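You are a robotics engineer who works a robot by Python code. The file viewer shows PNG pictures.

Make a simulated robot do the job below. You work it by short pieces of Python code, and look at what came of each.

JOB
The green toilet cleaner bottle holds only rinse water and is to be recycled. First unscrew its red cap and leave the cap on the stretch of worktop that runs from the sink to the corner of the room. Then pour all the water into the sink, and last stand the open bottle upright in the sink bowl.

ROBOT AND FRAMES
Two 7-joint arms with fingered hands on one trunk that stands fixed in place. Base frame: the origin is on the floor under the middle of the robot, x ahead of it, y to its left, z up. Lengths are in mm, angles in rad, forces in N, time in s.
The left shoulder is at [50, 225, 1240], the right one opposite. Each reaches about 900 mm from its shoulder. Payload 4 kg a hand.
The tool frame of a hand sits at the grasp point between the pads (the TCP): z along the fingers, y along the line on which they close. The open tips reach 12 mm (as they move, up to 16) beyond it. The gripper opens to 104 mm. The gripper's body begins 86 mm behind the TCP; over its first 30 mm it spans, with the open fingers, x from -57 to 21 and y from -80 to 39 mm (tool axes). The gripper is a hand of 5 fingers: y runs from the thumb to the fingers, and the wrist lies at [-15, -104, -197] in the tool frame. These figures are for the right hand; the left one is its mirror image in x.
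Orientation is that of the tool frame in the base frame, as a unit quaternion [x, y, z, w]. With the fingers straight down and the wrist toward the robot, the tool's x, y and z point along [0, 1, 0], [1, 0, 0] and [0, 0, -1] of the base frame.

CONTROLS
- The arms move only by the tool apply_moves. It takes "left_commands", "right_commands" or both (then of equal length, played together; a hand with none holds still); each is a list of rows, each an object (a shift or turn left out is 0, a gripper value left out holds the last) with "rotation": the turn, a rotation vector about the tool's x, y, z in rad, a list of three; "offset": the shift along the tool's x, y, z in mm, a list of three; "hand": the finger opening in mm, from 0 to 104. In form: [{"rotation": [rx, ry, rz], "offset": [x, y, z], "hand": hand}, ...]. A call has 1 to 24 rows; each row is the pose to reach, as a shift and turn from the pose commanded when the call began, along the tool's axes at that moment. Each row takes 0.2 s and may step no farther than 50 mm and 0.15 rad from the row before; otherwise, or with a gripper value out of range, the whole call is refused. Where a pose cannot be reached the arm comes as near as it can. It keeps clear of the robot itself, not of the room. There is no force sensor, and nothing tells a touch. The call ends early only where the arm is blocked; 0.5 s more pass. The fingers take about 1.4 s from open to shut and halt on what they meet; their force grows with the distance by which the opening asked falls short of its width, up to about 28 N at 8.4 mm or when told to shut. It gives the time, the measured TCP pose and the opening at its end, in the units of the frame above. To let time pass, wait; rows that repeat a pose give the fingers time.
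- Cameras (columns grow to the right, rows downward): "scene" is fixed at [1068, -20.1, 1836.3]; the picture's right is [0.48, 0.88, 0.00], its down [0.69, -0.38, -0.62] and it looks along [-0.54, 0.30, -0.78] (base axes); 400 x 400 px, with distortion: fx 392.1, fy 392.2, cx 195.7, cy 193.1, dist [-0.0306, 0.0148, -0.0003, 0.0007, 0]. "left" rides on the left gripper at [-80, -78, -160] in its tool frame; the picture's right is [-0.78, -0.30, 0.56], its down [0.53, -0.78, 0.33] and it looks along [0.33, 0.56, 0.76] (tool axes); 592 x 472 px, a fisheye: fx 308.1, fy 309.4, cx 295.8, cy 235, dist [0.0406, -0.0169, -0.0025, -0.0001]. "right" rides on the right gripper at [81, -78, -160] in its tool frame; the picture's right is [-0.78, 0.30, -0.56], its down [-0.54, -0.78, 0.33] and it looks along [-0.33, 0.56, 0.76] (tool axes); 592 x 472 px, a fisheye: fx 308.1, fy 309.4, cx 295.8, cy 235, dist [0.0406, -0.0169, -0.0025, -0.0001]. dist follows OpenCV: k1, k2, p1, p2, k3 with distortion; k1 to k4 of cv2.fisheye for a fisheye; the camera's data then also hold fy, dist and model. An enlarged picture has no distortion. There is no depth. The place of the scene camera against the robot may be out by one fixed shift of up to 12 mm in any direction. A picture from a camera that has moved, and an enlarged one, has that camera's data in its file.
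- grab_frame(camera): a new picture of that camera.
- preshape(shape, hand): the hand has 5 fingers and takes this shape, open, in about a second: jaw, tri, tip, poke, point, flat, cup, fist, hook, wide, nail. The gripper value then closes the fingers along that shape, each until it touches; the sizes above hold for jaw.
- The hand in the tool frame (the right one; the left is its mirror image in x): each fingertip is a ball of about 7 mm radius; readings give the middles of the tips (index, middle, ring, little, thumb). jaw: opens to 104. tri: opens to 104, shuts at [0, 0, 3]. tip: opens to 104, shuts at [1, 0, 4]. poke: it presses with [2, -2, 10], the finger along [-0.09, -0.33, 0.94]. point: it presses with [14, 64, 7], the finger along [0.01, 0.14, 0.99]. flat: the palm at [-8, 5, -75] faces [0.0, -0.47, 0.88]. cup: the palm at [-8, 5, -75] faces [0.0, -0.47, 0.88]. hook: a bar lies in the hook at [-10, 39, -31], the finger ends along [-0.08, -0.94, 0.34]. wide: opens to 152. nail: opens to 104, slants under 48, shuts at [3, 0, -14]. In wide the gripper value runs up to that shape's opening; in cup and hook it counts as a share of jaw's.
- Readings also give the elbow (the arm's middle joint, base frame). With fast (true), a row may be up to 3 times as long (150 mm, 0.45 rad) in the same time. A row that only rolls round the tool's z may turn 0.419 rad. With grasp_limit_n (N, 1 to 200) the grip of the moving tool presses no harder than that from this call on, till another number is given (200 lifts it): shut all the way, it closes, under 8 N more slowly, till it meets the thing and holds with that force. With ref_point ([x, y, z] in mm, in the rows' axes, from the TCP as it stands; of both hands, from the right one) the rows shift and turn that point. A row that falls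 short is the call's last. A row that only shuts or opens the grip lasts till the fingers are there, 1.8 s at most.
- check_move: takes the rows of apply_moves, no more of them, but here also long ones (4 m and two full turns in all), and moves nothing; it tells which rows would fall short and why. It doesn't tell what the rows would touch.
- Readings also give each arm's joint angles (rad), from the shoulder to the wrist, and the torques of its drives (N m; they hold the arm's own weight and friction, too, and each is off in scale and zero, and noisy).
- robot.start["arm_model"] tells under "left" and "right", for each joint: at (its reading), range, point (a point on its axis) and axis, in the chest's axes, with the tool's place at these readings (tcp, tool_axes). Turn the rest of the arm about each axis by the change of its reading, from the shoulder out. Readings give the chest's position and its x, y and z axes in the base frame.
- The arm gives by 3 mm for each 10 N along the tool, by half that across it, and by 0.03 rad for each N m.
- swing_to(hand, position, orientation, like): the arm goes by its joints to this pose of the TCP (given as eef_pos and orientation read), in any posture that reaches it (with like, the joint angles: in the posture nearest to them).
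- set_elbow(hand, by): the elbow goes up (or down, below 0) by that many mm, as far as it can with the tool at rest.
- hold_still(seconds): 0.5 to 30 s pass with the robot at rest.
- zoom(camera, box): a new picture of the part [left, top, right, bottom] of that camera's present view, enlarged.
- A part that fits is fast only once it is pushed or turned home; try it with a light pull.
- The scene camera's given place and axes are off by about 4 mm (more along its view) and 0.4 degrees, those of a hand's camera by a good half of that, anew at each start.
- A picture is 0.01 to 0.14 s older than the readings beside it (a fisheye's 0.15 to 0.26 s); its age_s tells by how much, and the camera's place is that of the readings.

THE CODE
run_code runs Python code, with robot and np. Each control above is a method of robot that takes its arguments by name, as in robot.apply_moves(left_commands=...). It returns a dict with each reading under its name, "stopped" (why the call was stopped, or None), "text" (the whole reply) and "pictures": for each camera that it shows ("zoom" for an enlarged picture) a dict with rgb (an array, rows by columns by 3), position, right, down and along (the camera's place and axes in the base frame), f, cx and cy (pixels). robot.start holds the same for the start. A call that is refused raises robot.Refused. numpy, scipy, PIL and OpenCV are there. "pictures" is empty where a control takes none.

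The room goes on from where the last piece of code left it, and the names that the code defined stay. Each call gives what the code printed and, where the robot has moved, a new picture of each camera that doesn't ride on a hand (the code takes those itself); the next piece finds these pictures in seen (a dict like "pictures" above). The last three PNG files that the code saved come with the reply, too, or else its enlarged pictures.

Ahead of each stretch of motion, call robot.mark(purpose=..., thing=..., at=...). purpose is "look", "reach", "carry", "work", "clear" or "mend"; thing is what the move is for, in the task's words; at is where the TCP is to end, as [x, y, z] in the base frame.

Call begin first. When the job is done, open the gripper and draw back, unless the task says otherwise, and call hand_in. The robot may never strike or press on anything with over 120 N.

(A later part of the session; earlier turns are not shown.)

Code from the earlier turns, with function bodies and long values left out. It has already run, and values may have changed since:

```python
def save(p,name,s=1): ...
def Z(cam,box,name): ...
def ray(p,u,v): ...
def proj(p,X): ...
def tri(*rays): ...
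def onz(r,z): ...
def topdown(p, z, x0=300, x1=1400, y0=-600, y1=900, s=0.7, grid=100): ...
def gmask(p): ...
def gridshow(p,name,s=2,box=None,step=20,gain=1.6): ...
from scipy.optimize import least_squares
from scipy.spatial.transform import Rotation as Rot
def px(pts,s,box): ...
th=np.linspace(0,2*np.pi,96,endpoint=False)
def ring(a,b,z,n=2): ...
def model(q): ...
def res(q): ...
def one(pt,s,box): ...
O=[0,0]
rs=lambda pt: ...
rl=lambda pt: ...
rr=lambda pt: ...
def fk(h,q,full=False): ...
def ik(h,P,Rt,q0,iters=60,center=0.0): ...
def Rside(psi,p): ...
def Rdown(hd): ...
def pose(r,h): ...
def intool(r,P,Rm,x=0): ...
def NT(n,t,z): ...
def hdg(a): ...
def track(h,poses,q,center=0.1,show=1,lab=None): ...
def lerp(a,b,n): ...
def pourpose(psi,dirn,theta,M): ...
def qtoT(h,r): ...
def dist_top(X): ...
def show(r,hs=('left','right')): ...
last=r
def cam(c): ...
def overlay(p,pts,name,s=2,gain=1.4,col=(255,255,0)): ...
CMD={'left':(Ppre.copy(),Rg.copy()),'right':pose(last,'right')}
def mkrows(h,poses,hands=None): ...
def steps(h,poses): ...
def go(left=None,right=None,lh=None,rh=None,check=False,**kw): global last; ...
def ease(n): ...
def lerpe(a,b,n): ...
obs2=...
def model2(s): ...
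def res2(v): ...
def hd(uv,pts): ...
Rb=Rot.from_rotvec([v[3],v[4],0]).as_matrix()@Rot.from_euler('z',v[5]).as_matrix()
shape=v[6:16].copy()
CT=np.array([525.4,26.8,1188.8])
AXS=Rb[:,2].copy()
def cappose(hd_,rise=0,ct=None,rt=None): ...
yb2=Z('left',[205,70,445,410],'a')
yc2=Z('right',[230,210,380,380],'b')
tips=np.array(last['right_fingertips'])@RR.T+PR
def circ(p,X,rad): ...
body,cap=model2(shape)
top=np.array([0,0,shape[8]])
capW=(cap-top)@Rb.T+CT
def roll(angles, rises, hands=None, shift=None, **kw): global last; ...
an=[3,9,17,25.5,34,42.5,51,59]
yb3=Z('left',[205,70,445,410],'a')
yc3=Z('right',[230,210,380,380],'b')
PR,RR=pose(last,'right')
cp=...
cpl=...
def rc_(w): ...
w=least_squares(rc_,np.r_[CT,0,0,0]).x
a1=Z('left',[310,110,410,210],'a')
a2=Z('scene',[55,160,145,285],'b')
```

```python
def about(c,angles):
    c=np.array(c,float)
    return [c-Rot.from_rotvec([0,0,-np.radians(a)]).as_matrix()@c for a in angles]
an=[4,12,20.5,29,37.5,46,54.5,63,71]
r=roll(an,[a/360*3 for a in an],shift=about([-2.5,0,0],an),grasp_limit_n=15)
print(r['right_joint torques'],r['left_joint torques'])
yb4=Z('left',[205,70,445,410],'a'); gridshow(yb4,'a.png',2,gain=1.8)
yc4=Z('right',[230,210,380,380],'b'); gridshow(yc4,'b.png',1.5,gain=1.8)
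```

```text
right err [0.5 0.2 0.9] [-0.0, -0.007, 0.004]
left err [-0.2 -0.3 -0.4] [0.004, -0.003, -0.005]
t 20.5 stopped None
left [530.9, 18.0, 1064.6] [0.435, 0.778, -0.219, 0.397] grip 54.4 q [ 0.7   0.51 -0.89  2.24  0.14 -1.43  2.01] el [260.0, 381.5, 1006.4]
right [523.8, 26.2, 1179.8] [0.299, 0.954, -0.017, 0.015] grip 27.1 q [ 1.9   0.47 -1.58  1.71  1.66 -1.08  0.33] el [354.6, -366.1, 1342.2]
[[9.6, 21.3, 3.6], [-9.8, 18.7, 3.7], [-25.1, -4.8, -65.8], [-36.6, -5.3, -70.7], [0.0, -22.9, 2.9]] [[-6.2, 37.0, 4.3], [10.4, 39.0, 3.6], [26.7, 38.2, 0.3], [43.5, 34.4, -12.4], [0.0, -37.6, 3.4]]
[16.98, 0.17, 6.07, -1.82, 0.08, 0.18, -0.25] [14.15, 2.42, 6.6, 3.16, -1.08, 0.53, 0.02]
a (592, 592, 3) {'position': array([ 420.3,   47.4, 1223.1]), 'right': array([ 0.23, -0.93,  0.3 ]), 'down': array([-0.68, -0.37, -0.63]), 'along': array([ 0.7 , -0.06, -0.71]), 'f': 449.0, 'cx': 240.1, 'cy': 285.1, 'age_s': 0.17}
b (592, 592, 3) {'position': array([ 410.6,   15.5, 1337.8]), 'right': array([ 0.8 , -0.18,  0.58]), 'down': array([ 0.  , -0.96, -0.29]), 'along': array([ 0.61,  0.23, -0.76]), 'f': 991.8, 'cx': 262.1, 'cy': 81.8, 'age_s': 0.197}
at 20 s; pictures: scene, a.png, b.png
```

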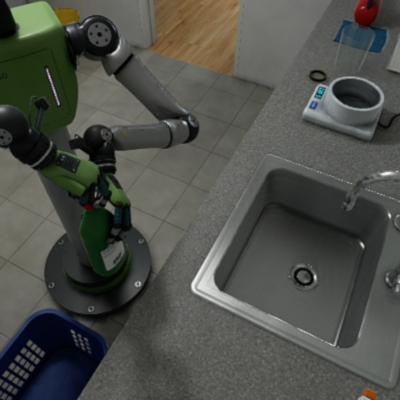

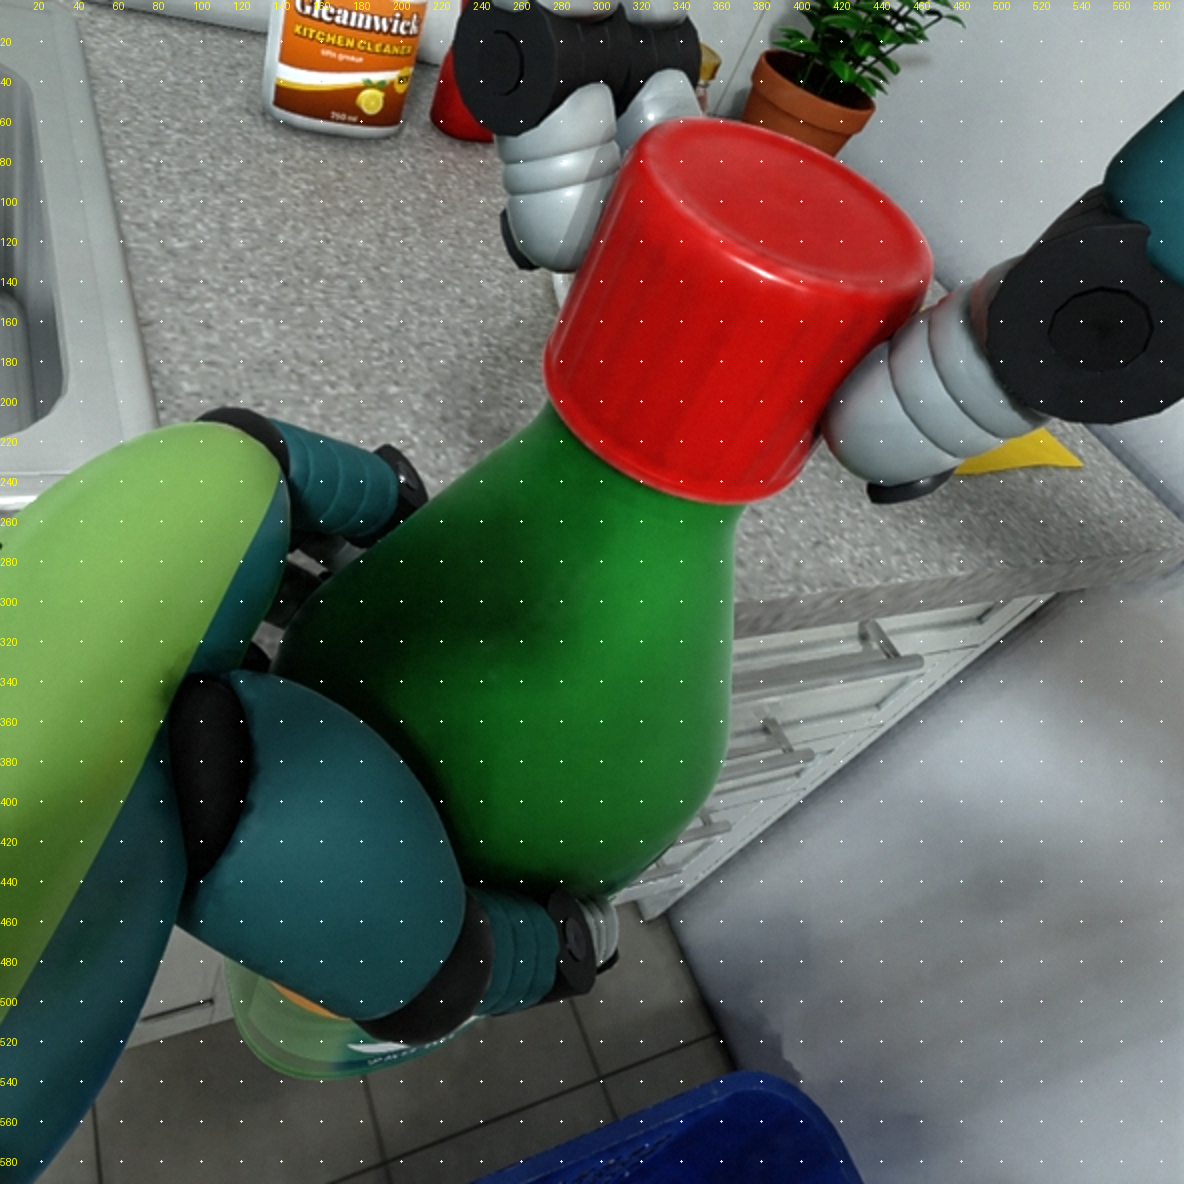

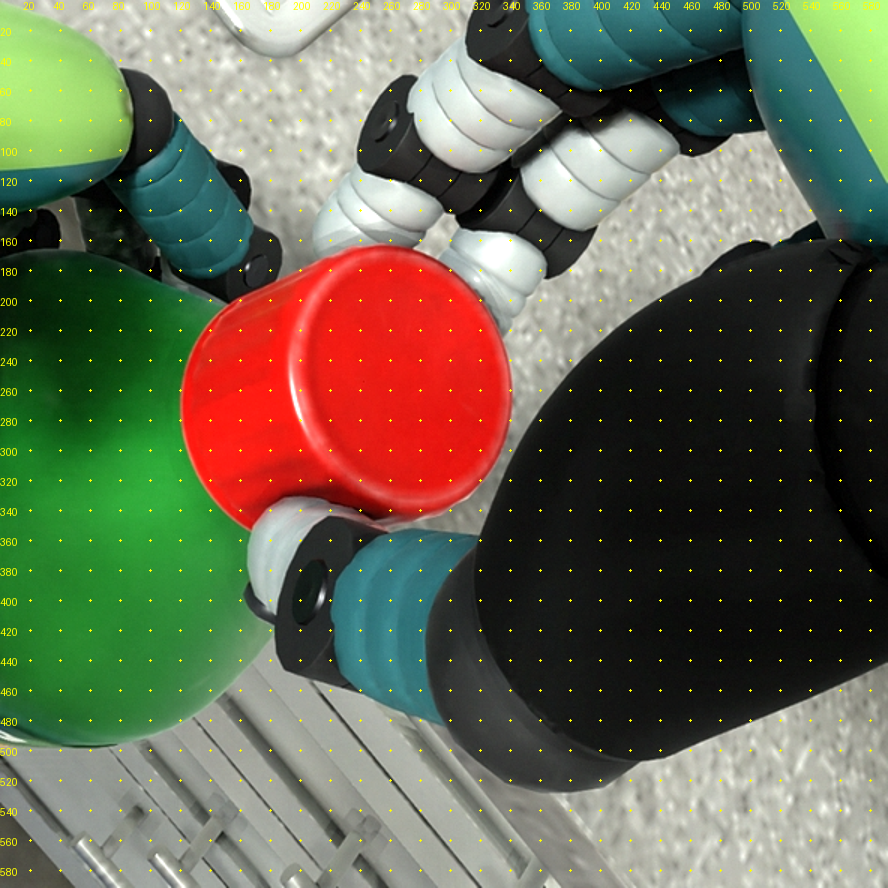

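```python
P_,R_=CMD['right']
ps=[(P_,R_@Rot.from_rotvec([0,0,-np.radians(a)]).as_matrix()) for a in range(10,121,10)]
print(go(right=ps,check=True))
an=[4,12,20.5,29,37.5,46,54.5,63,71.5,80,87,91]
r=roll(an,[a/360*3 for a in an],shift=about([0.3,0.8,0],an))
print(r['right_joint torques'],r['left_joint torques'])
yb5=Z('left',[205,70,445,410],'a'); gridshow(yb5,'a.png',2,gain=1.8)
yc5=Z('right',[230,210,380,380],'b'); gridshow(yc5,'b.png',1.5,gain=1.8)
```

```text
every row is in reach
right fingertips at the last pose, as now bent (base frame): [[502.0, 19.0, 1176.0], [505.0, 38.0, 1175.0], [529.0, 54.0, 1245.0], [531.0, 66.0, 1249.0], [546.0, 24.0, 1177.0]]
right err [ 0.2 -0.3  1.1] [0.002, -0.0, 0.002]
left err [-0.7  0.2 -0.6] [0.008, -0.003, -0.003]
t 23.3 stopped None
left [530.4, 18.5, 1064.4] [0.435, 0.779, -0.217, 0.396] grip 54.1 q [ 0.7   0.51 -0.89  2.24  0.14 -1.43  2.01] el [263.5, 383.5, 1009.6]
right [524.5, 26.3, 1180.7] [-0.47, 0.882, -0.02, -0.004] grip 27.1 q [ 1.7   0.1  -1.33  0.95  2.17 -1.89 -1.48] el [395.7, -241.1, 1291.1]
[[9.3, 20.2, 4.3], [-8.9, 18.1, 4.7], [-25.1, -4.8, -65.8], [-36.6, -5.3, -70.7], [0.5, -24.3, 3.0]] [[-6.2, 37.0, 4.3], [9.9, 38.4, 5.1], [26.7, 38.2, 0.3], [43.5, 34.4, -12.4], [-1.3, -37.9, 2.7]]
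[20.39, 1.6, 3.65, 0.77, 0.61, -0.79, -0.08] [14.6, 2.85, 7.14, 3.92, -1.16, 0.78, 0.12]
a (592, 592, 3) {'position': array([ 420.8,   46.9, 1222.6]), 'right': array([ 0.23, -0.93,  0.3 ]), 'down': array([-0.68, -0.37, -0.63]), 'along': array([ 0.7 , -0.06, -0.72]), 'f': 449.0, 'cx': 240.1, 'cy': 285.1, 'age_s': 0.182}
b (592, 592, 3) {'position': array([ 543.6,  -78.2, 1345. ]), 'right': array([0.18, 0.83, 0.53]), 'down': array([ 0.95, -0.  , -0.32]), 'along': array([-0.27,  0.56, -0.79]), 'f': 991.8, 'cx': 262.1, 'cy': 81.8, 'age_s': 0.209}
at 23 s; pictures: scene, a.png, b.png
```

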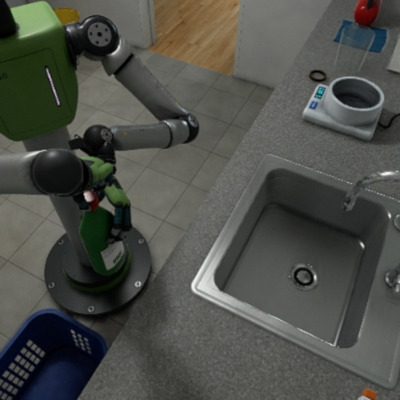

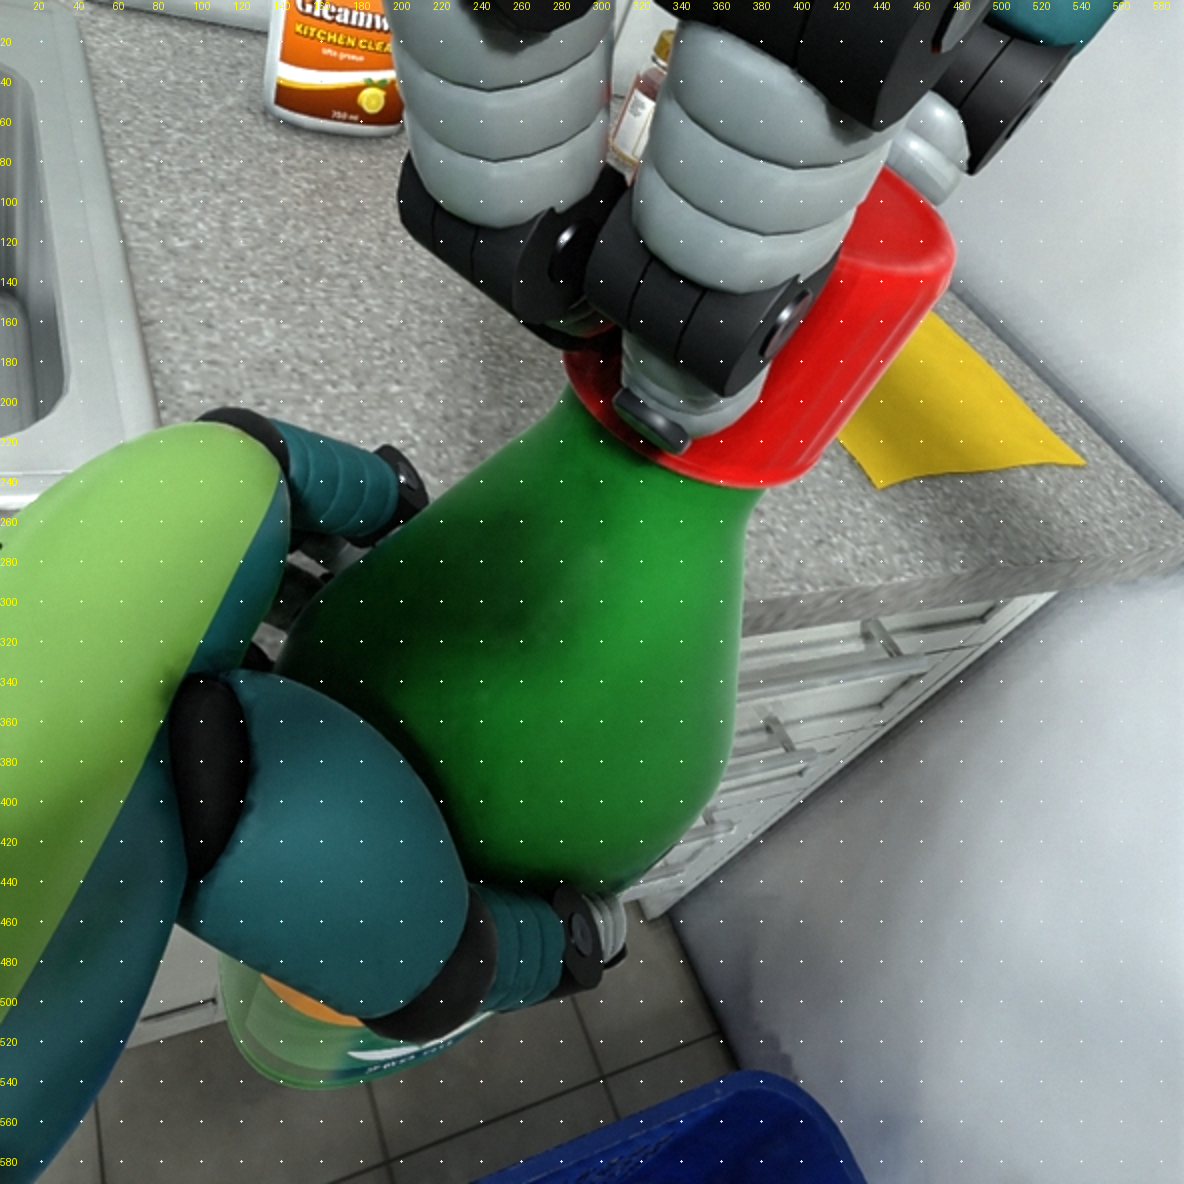

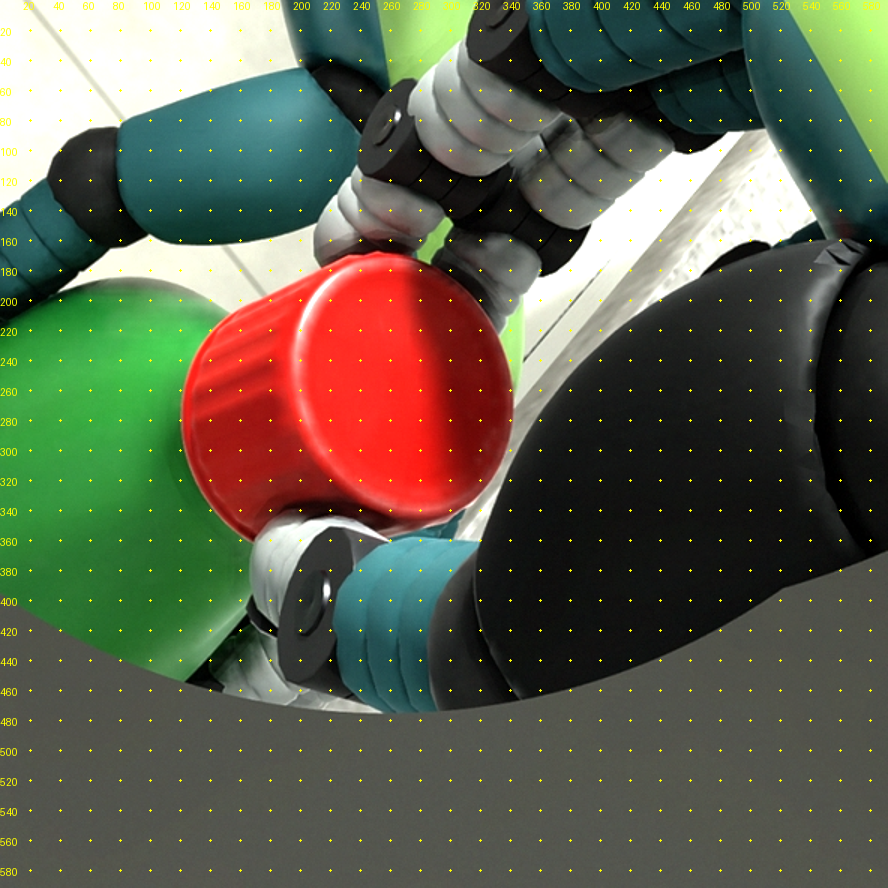

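```python
robot.mark(purpose='reach',thing='red cap',at=CMD['right'][0].round().tolist())
n=15
an=[0]+list(-216*ease(n))
print(np.radians(abs(np.diff(an)).max()))
r=roll(an,[0]*len(an),hands=[54]*len(an))
ya6=Z('scene',[65,185,145,285],'a'); gridshow(ya6,'a.png',2.5,gain=1.8)
yb6=Z('left',[205,70,445,410],'b'); gridshow(yb6,'b.png',2,gain=1.8)
yc6=Z('right',[180,210,380,380],'c'); gridshow(yc6,'c.png',2,gain=1.8)
```

```text
0.3940630227512284
right err [ 0.2 -0.   1.3] [0.001, -0.004, 0.001]
left err [1.4 0.2 0.3] [-0.002, -0.0, 0.004]
t 27.9 stopped None
left [532.5, 18.5, 1065.3] [0.43, 0.78, -0.22, 0.398] grip 53.4 q [ 0.7   0.5  -0.88  2.24  0.14 -1.44  2.01] el [264.1, 381.4, 1010.0]
right [524.5, 26.6, 1180.9] [0.985, 0.174, 0.004, 0.021] grip 54.3 q [ 2.07 -0.07 -1.82  1.3   1.69 -2.    2.42] el [357.3, -182.2, 1401.3]
[[9.0, 34.0, 4.1], [-8.3, 35.2, 4.3], [-24.4, -7.4, -55.9], [-36.2, -8.2, -62.0], [1.0, -34.9, 3.4]] [[-6.2, 37.0, 4.3], [10.9, 39.7, 3.6], [26.7, 38.2, 0.3], [43.5, 34.4, -12.4], [0.1, -36.7, 2.9]]
a (400, 400, 3) {'position': array([1068. ,  -20.1, 1836.3]), 'right': array([0.48, 0.88, 0.  ]), 'down': array([ 0.69, -0.38, -0.62]), 'along': array([-0.54,  0.3 , -0.78]), 'f': 1560.3, 'cx': 562.4, 'cy': 32.3, 'age_s': 0.134}
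b (592, 592, 3) {'position': array([ 421.5,   46.4, 1223.8]), 'right': array([ 0.23, -0.93,  0.3 ]), 'down': array([-0.68, -0.37, -0.63]), 'along': array([ 0.69, -0.06, -0.72]), 'f': 449.0, 'cx': 240.1, 'cy': 285.1, 'age_s': 0.175}
c (592, 592, 3) {'position': array([ 572.6,  134. , 1337.7]), 'right': array([-0.64, -0.52,  0.57]), 'down': array([-0.76,  0.53, -0.37]), 'along': array([-0.11, -0.67, -0.74]), 'f': 820.0, 'cx': 346.0, 'cy': 114.6, 'age_s': 0.202}
at 28 s; pictures: scene, a.png, b.png, c.png
```

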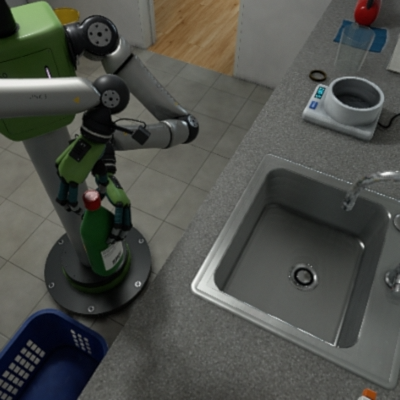

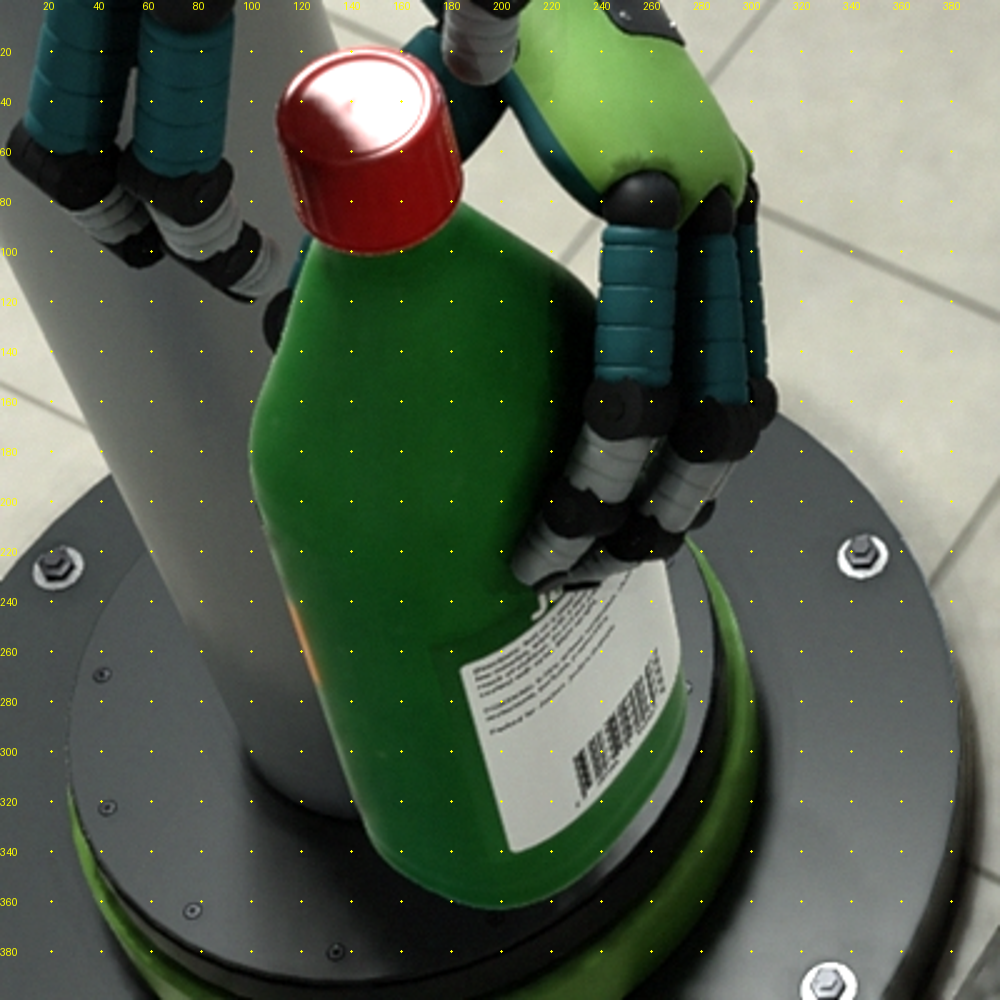

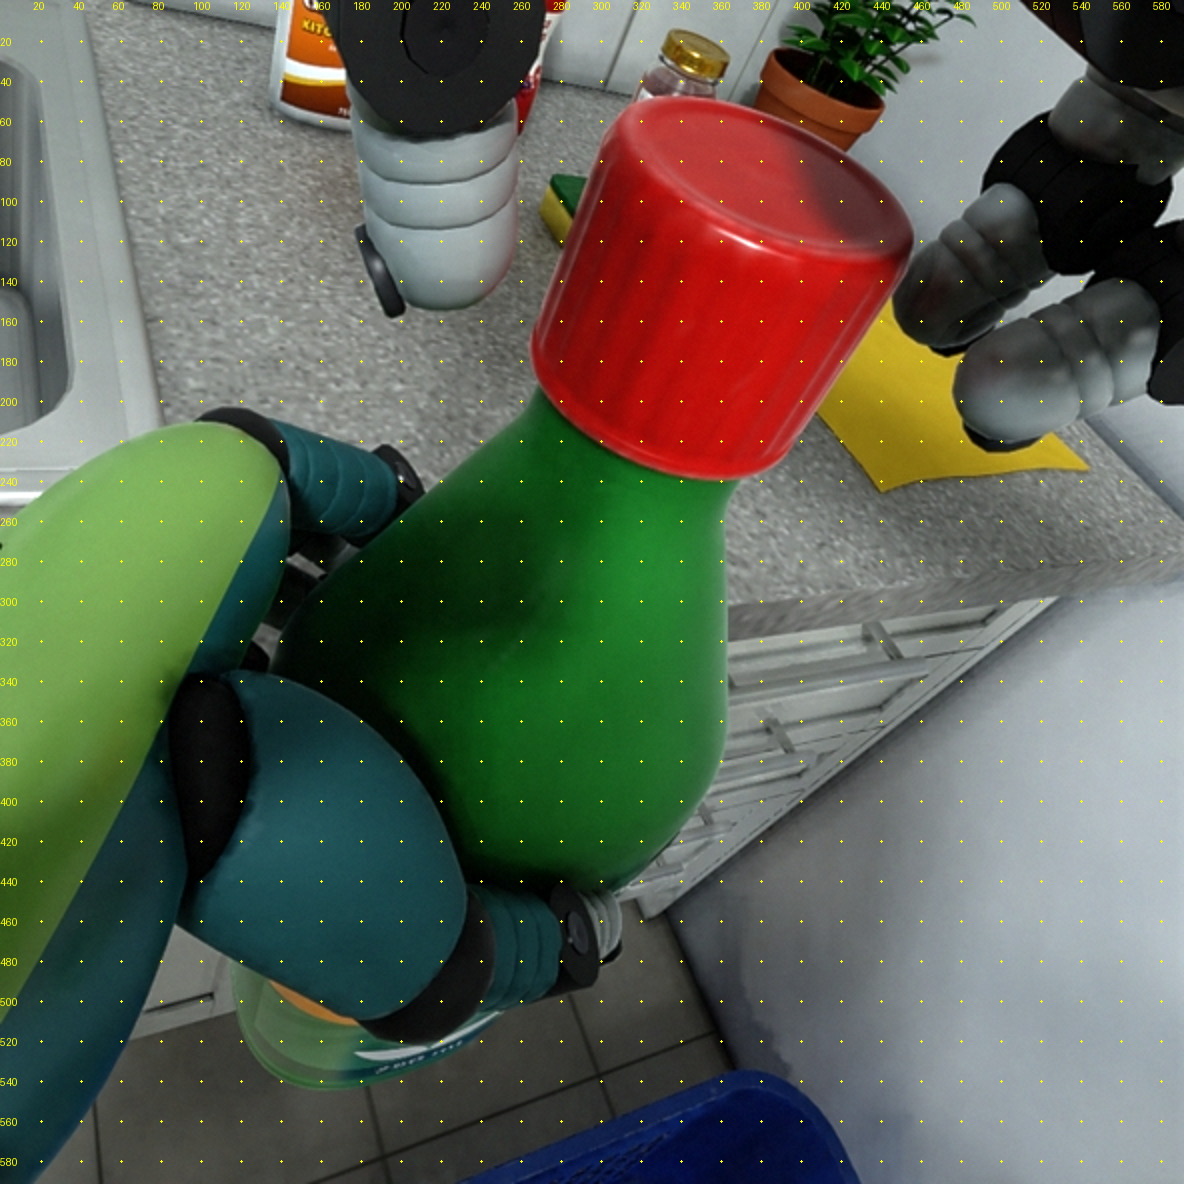

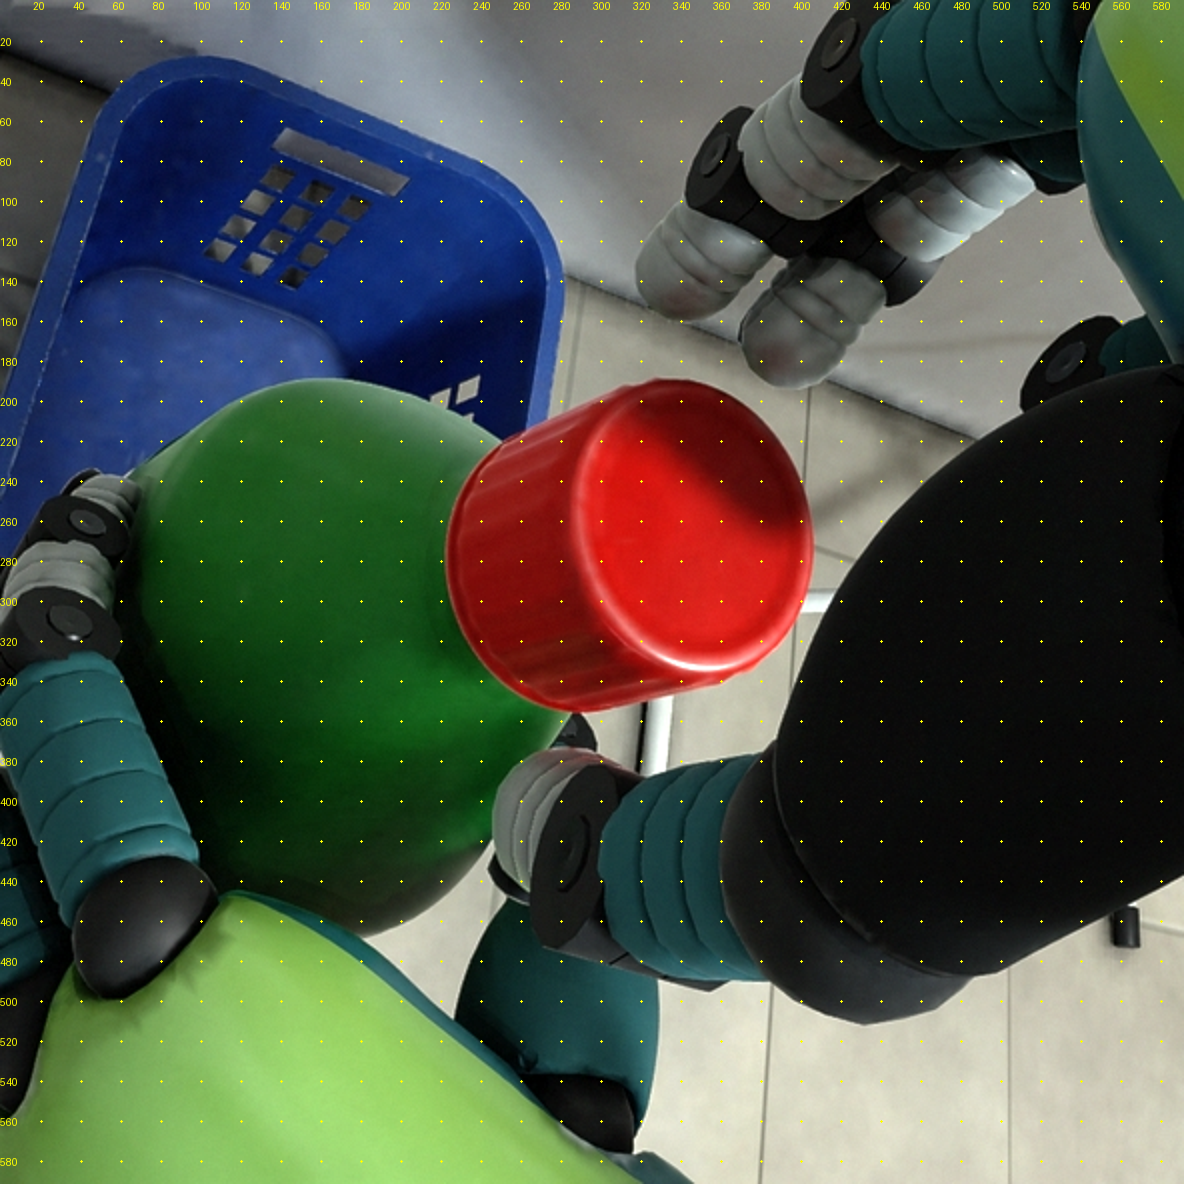

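```python
robot.mark(purpose='work',thing='red cap',at=CMD['right'][0].round().tolist())
n=18
an=[0]+list(198*ease(n))
try:
    r=roll(an,[a/360*3 for a in an],hands=[0]*len(an),grasp_limit_n=15)
except robot.Refused as e:
    print('refused',e)
    r=roll(an,[0]*len(an),hands=[0]*len(an),grasp_limit_n=15)
print(r['right_joint torques'],r['left_joint torques'])
yb7=Z('left',[205,70,445,410],'a'); gridshow(yb7,'a.png',2,gain=1.8)
yc7=Z('right',[230,210,380,380],'b'); gridshow(yc7,'b.png',1.5,gain=1.8)
ya7=Z('scene',[65,185,145,285],'c'); gridshow(ya7,'c.png',2.5,gain=1.8)
```

```text
right err [-0.1  0.6  1.2] [0.005, -0.001, 0.009]
left err [-0.6 -0.1 -1.1] [0.005, -0.006, 0.005]
t 33.0 stopped None
left [530.5, 18.2, 1063.9] [0.432, 0.78, -0.216, 0.399] grip 53.5 q [ 0.7   0.5  -0.89  2.24  0.13 -1.44  2.01] el [264.1, 381.4, 1010.0]
right [524.2, 27.3, 1182.5] [-0.33, 0.944, -0.019, 0.0] grip 25.5 q [ 1.71  0.21 -1.36  1.12  2.19 -1.66 -1.2 ] el [391.7, -276.9, 1291.5]
[[8.9, 20.3, 4.3], [-9.5, 18.2, 4.1], [-25.4, -5.4, -65.4], [-36.3, -5.7, -70.8], [-0.8, -23.9, 3.7]] [[-6.2, 37.0, 4.3], [10.9, 39.7, 3.6], [26.7, 38.2, 0.3], [42.8, 33.6, -13.2], [-0.2, -37.5, 2.3]]
[19.38, 0.63, 4.34, -0.07, 0.68, -0.61, -0.13] [14.68, 2.88, 7.32, 3.79, -1.2, 0.76, 0.17]
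a (592, 592, 3) {'position': array([ 420.5,   46.3, 1224. ]), 'right': array([ 0.23, -0.93,  0.3 ]), 'down': array([-0.68, -0.37, -0.64]), 'along': array([ 0.7 , -0.05, -0.71]), 'f': 449.0, 'cx': 240.1, 'cy': 285.1, 'age_s': 0.18}
b (592, 592, 3) {'position': array([ 508. ,  -77.7, 1345.9]), 'right': array([0.42, 0.74, 0.53]), 'down': array([ 0.91, -0.29, -0.31]), 'along': array([-0.07,  0.61, -0.79]), 'f': 991.8, 'cx': 262.1, 'cy': 81.8, 'age_s': 0.207}
c (400, 400, 3) {'position': array([1068. ,  -20.1, 1836.3]), 'right': array([0.48, 0.88, 0.  ]), 'down': array([ 0.69, -0.38, -0.62]), 'along': array([-0.54,  0.3 , -0.78]), 'f': 1560.3, 'cx': 562.4, 'cy': 32.3, 'age_s': 0.106}
at 33 s; pictures: scene, a.png, b.png, c.png
```

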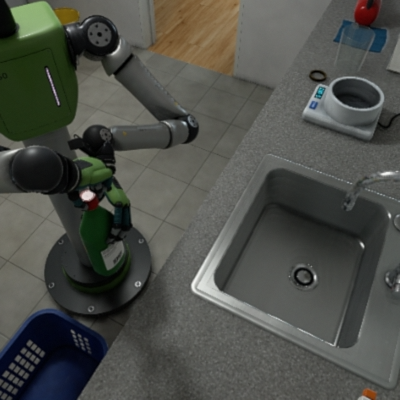

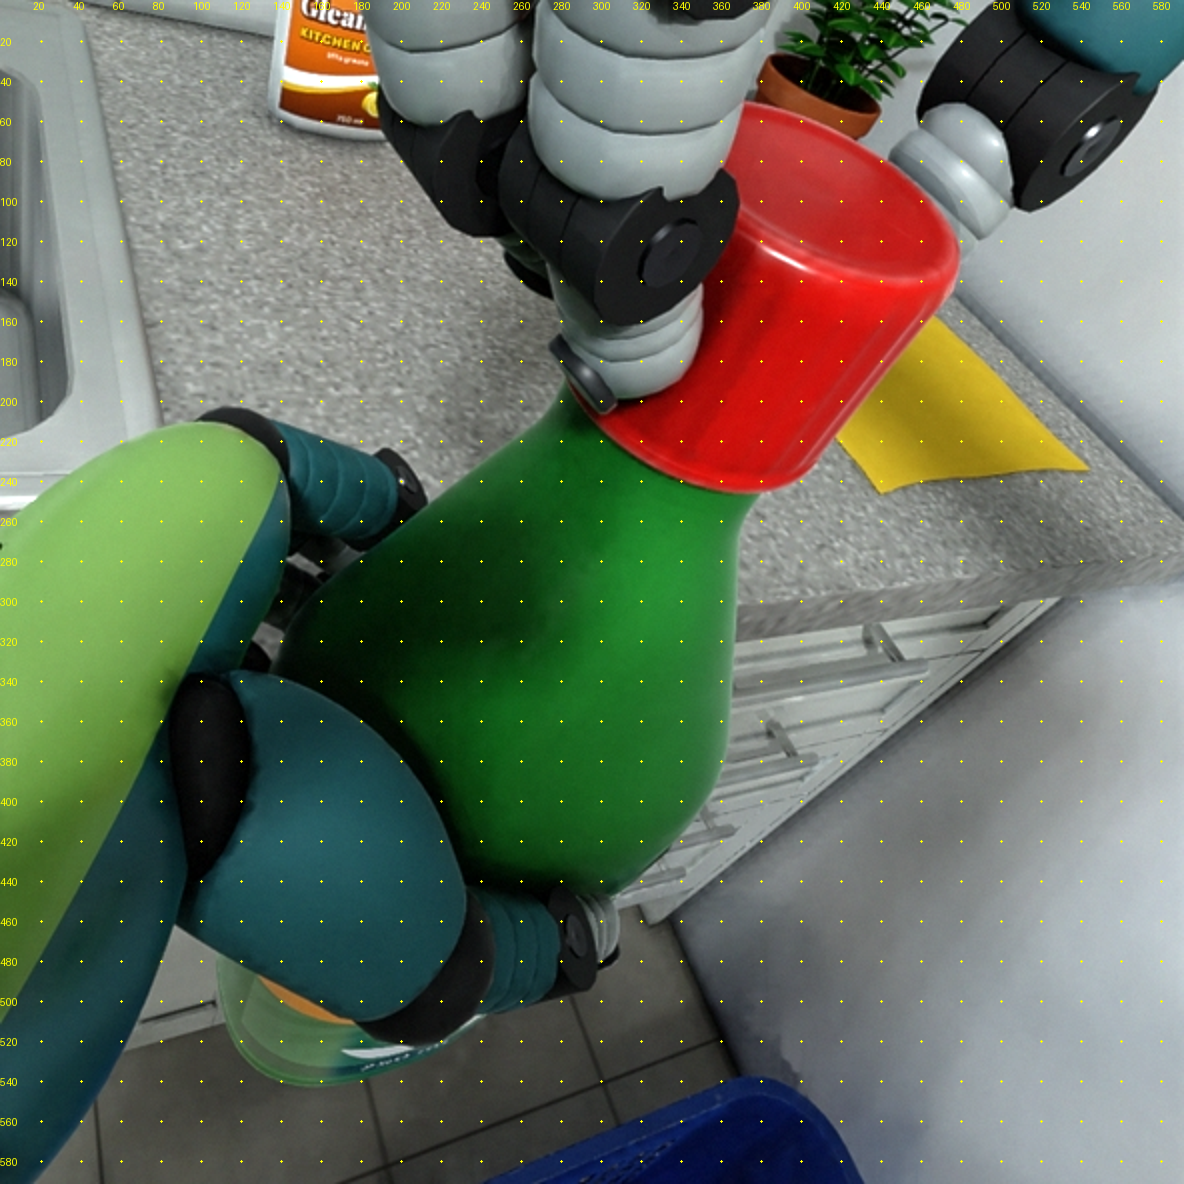

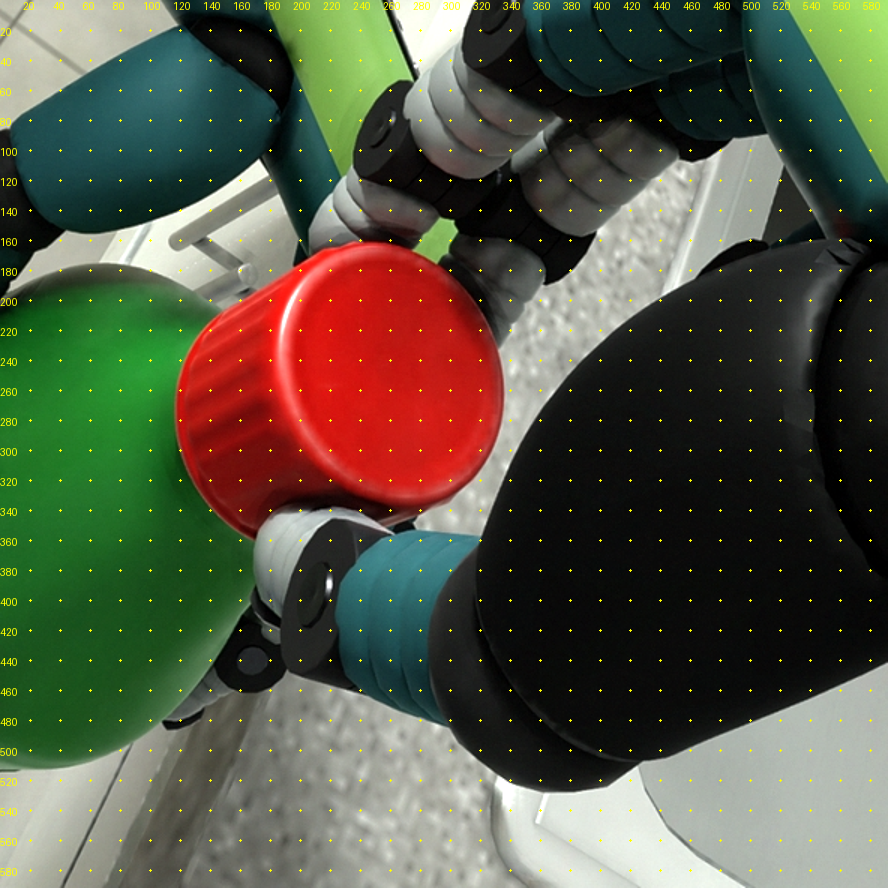

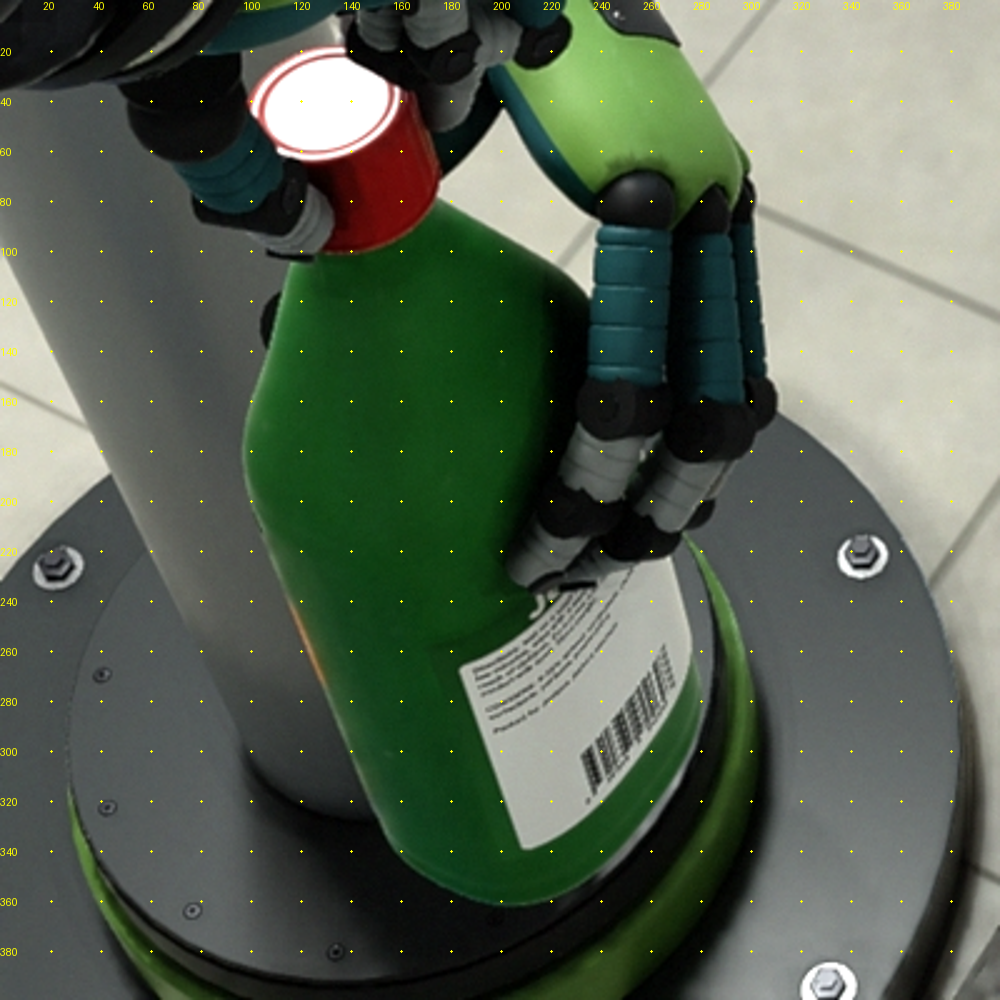

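```python
P_,R_=CMD['right']
d=np.array([3.0,1.2,0])
ps=[(P_+d*.6+AXS*1,R_),(P_+d+AXS*3,R_),(P_+d+AXS*5,R_)]
r=go(right=ps)
P,Rm=pose(r,'left'); print('left err',(P-CMD['left'][0]).round(1),Rot.from_matrix(Rm@CMD['left'][1].T).as_rotvec().round(3).tolist())
print(r['right_joint torques'],r['left_joint torques'])
yb8=Z('left',[205,70,445,410],'a'); gridshow(yb8,'a.png',2,gain=1.8)
yc8=Z('right',[230,210,380,380],'b'); gridshow(yc8,'b.png',1.5,gain=1.8)
```

```text
right err [-0.2 -1.   1.9] [0.004, -0.002, 0.003]
t 33.8 stopped None
right [527.0, 27.1, 1188.2] [-0.327, 0.945, -0.02, 0.0] grip 25.5 q [ 1.72  0.2  -1.36  1.1   2.19 -1.68 -1.2 ] el [394.2, -277.3, 1296.3]
left err [-0.2  0.3 -0.8] [0.001, -0.005, 0.002]
[20.26, 0.36, 4.77, 0.01, 0.67, -0.3, -0.1] [14.62, 2.63, 6.65, 3.81, -1.0, 0.66, 0.06]
a (592, 592, 3) {'position': array([ 421. ,   47.3, 1223.7]), 'right': array([ 0.23, -0.93,  0.3 ]), 'down': array([-0.68, -0.37, -0.63]), 'along': array([ 0.7 , -0.06, -0.71]), 'f': 449.0, 'cx': 240.1, 'cy': 285.1, 'age_s': 0.177}
b (592, 592, 3) {'position': array([ 509.9,  -76.5, 1351.4]), 'right': array([0.42, 0.73, 0.54]), 'down': array([ 0.91, -0.29, -0.31]), 'along': array([-0.07,  0.61, -0.79]), 'f': 991.8, 'cx': 262.1, 'cy': 81.8, 'age_s': 0.204}
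at 34 s; pictures: scene, a.png, b.png
```

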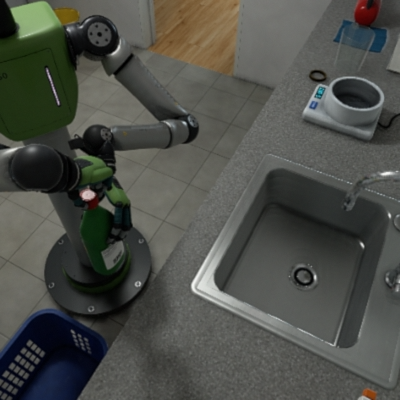

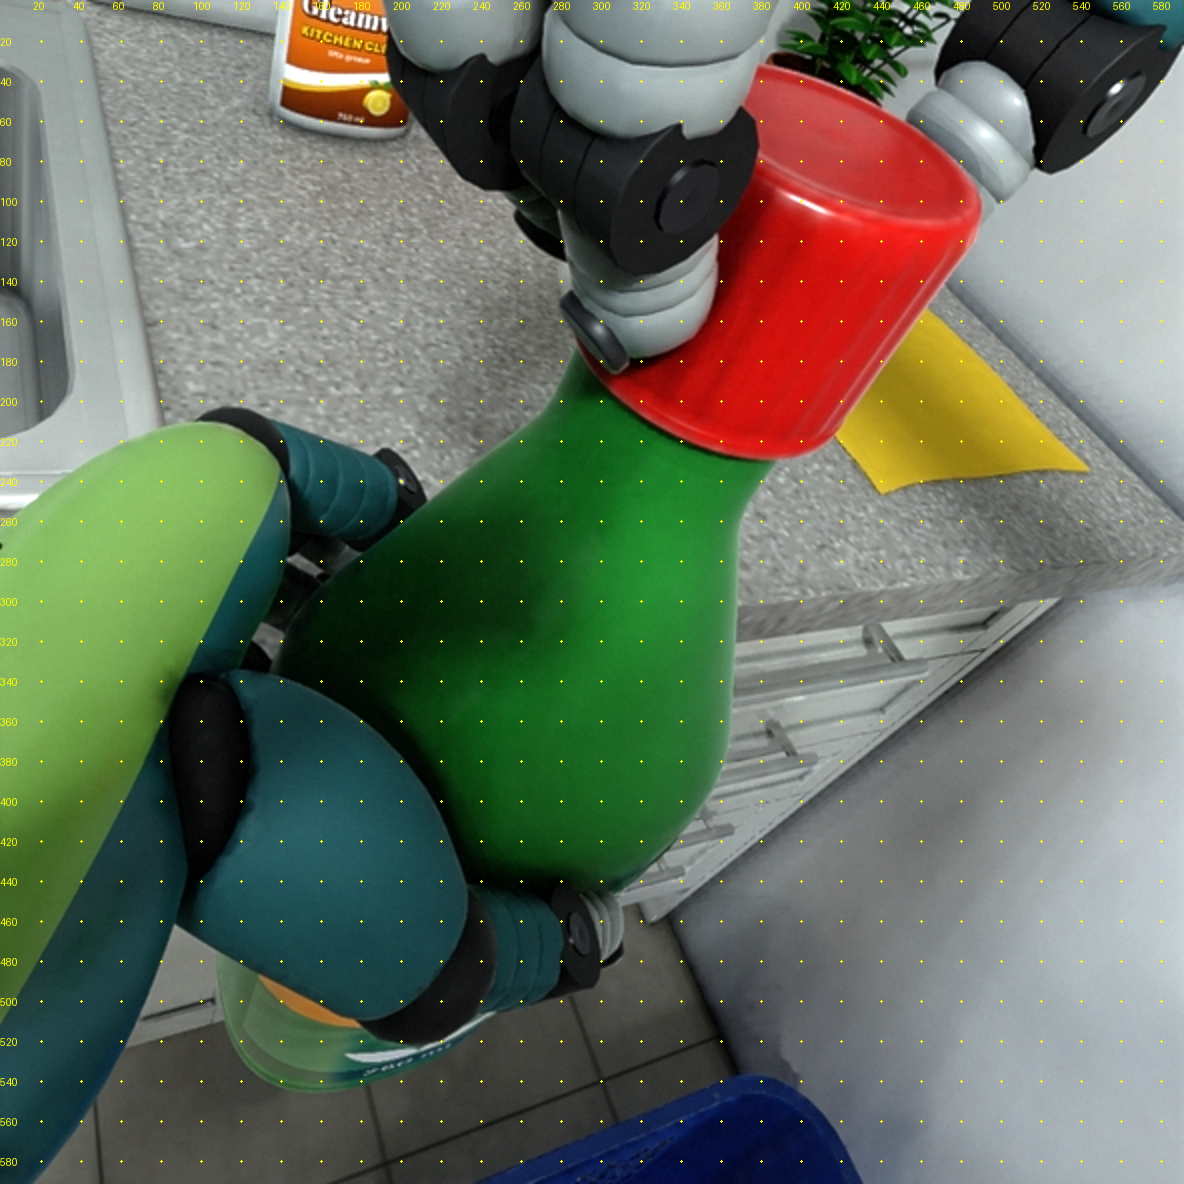

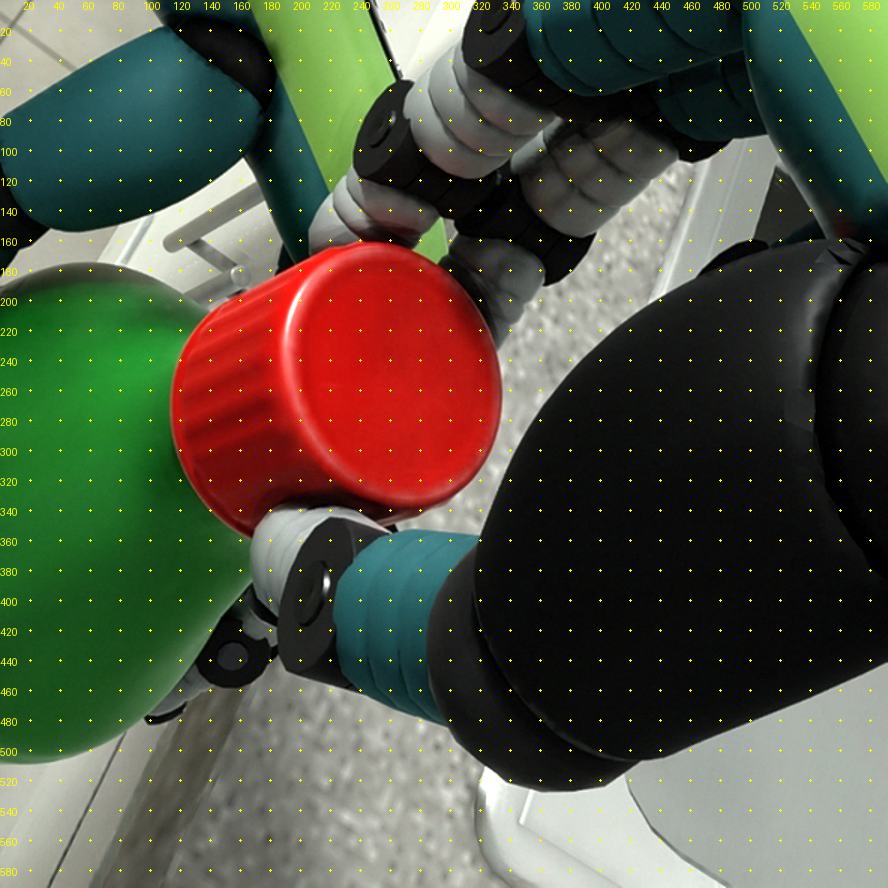

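```python
P_,R_=CMD['right']
robot.mark(purpose='carry',thing='red cap',at=[758,25,929])
ps=[(P_+AXS*s,R_) for s in (4,11,20,30,39,45)]
r=go(right=ps)
yb9=Z('left',[205,40,445,410],'a'); gridshow(yb9,'a.png',2,gain=1.8)
yc9=Z('right',[190,210,380,380],'b'); gridshow(yc9,'b.png',2,gain=1.8)
ya9=Z('scene',[60,175,150,285],'c'); gridshow(ya9,'c.png',2.5,gain=1.8)
print(r['right_fingertips'],r['left_fingertips'],r['left_joint torques'])
```

```text
right err [-0.1 -0.5  1.5] [0.002, -0.002, 0.001]
t 35.5 stopped None
right [526.6, 29.5, 1232.7] [-0.326, 0.945, -0.021, 0.0] grip 24.5 q [ 1.79  0.16 -1.34  1.01  2.23 -1.74 -1.19] el [388.9, -263.9, 1320.4]
a (592, 592, 3) {'position': array([ 421.5,   47.8, 1223.6]), 'right': array([ 0.23, -0.92,  0.3 ]), 'down': array([-0.68, -0.38, -0.63]), 'along': array([ 0.69, -0.06, -0.72]), 'f': 403.0, 'cx': 243.9, 'cy': 316.5, 'age_s': 0.167}
b (592, 592, 3) {'position': array([ 510.9,  -75.4, 1396. ]), 'right': array([0.42, 0.73, 0.53]), 'down': array([ 0.9 , -0.29, -0.31]), 'along': array([-0.07,  0.61, -0.79]), 'f': 867.8, 'cx': 331.7, 'cy': 105.8, 'age_s': 0.194}
c (400, 400, 3) {'position': array([1068. ,  -20.1, 1836.3]), 'right': array([0.48, 0.88, 0.  ]), 'down': array([ 0.69, -0.38, -0.62]), 'along': array([-0.54,  0.3 , -0.78]), 'f': 1417.8, 'cx': 529.4, 'cy': 65.6, 'age_s': 0.126}
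[[8.9, 20.3, 4.3], [-9.3, 17.7, 4.2], [-25.4, -5.4, -65.4], [-36.3, -5.7, -70.8], [-0.8, -23.9, 3.7]] [[-5.0, 38.1, 3.8], [10.9, 38.3, 4.2], [28.0, 37.8, 0.4], [42.9, 34.8, -13.5], [-2.3, -38.0, 2.5]] [14.65, 1.2, 6.06, 4.71, -1.0, 0.95, -0.09]
at 35 s; pictures: scene, a.png, b.png, c.png
```

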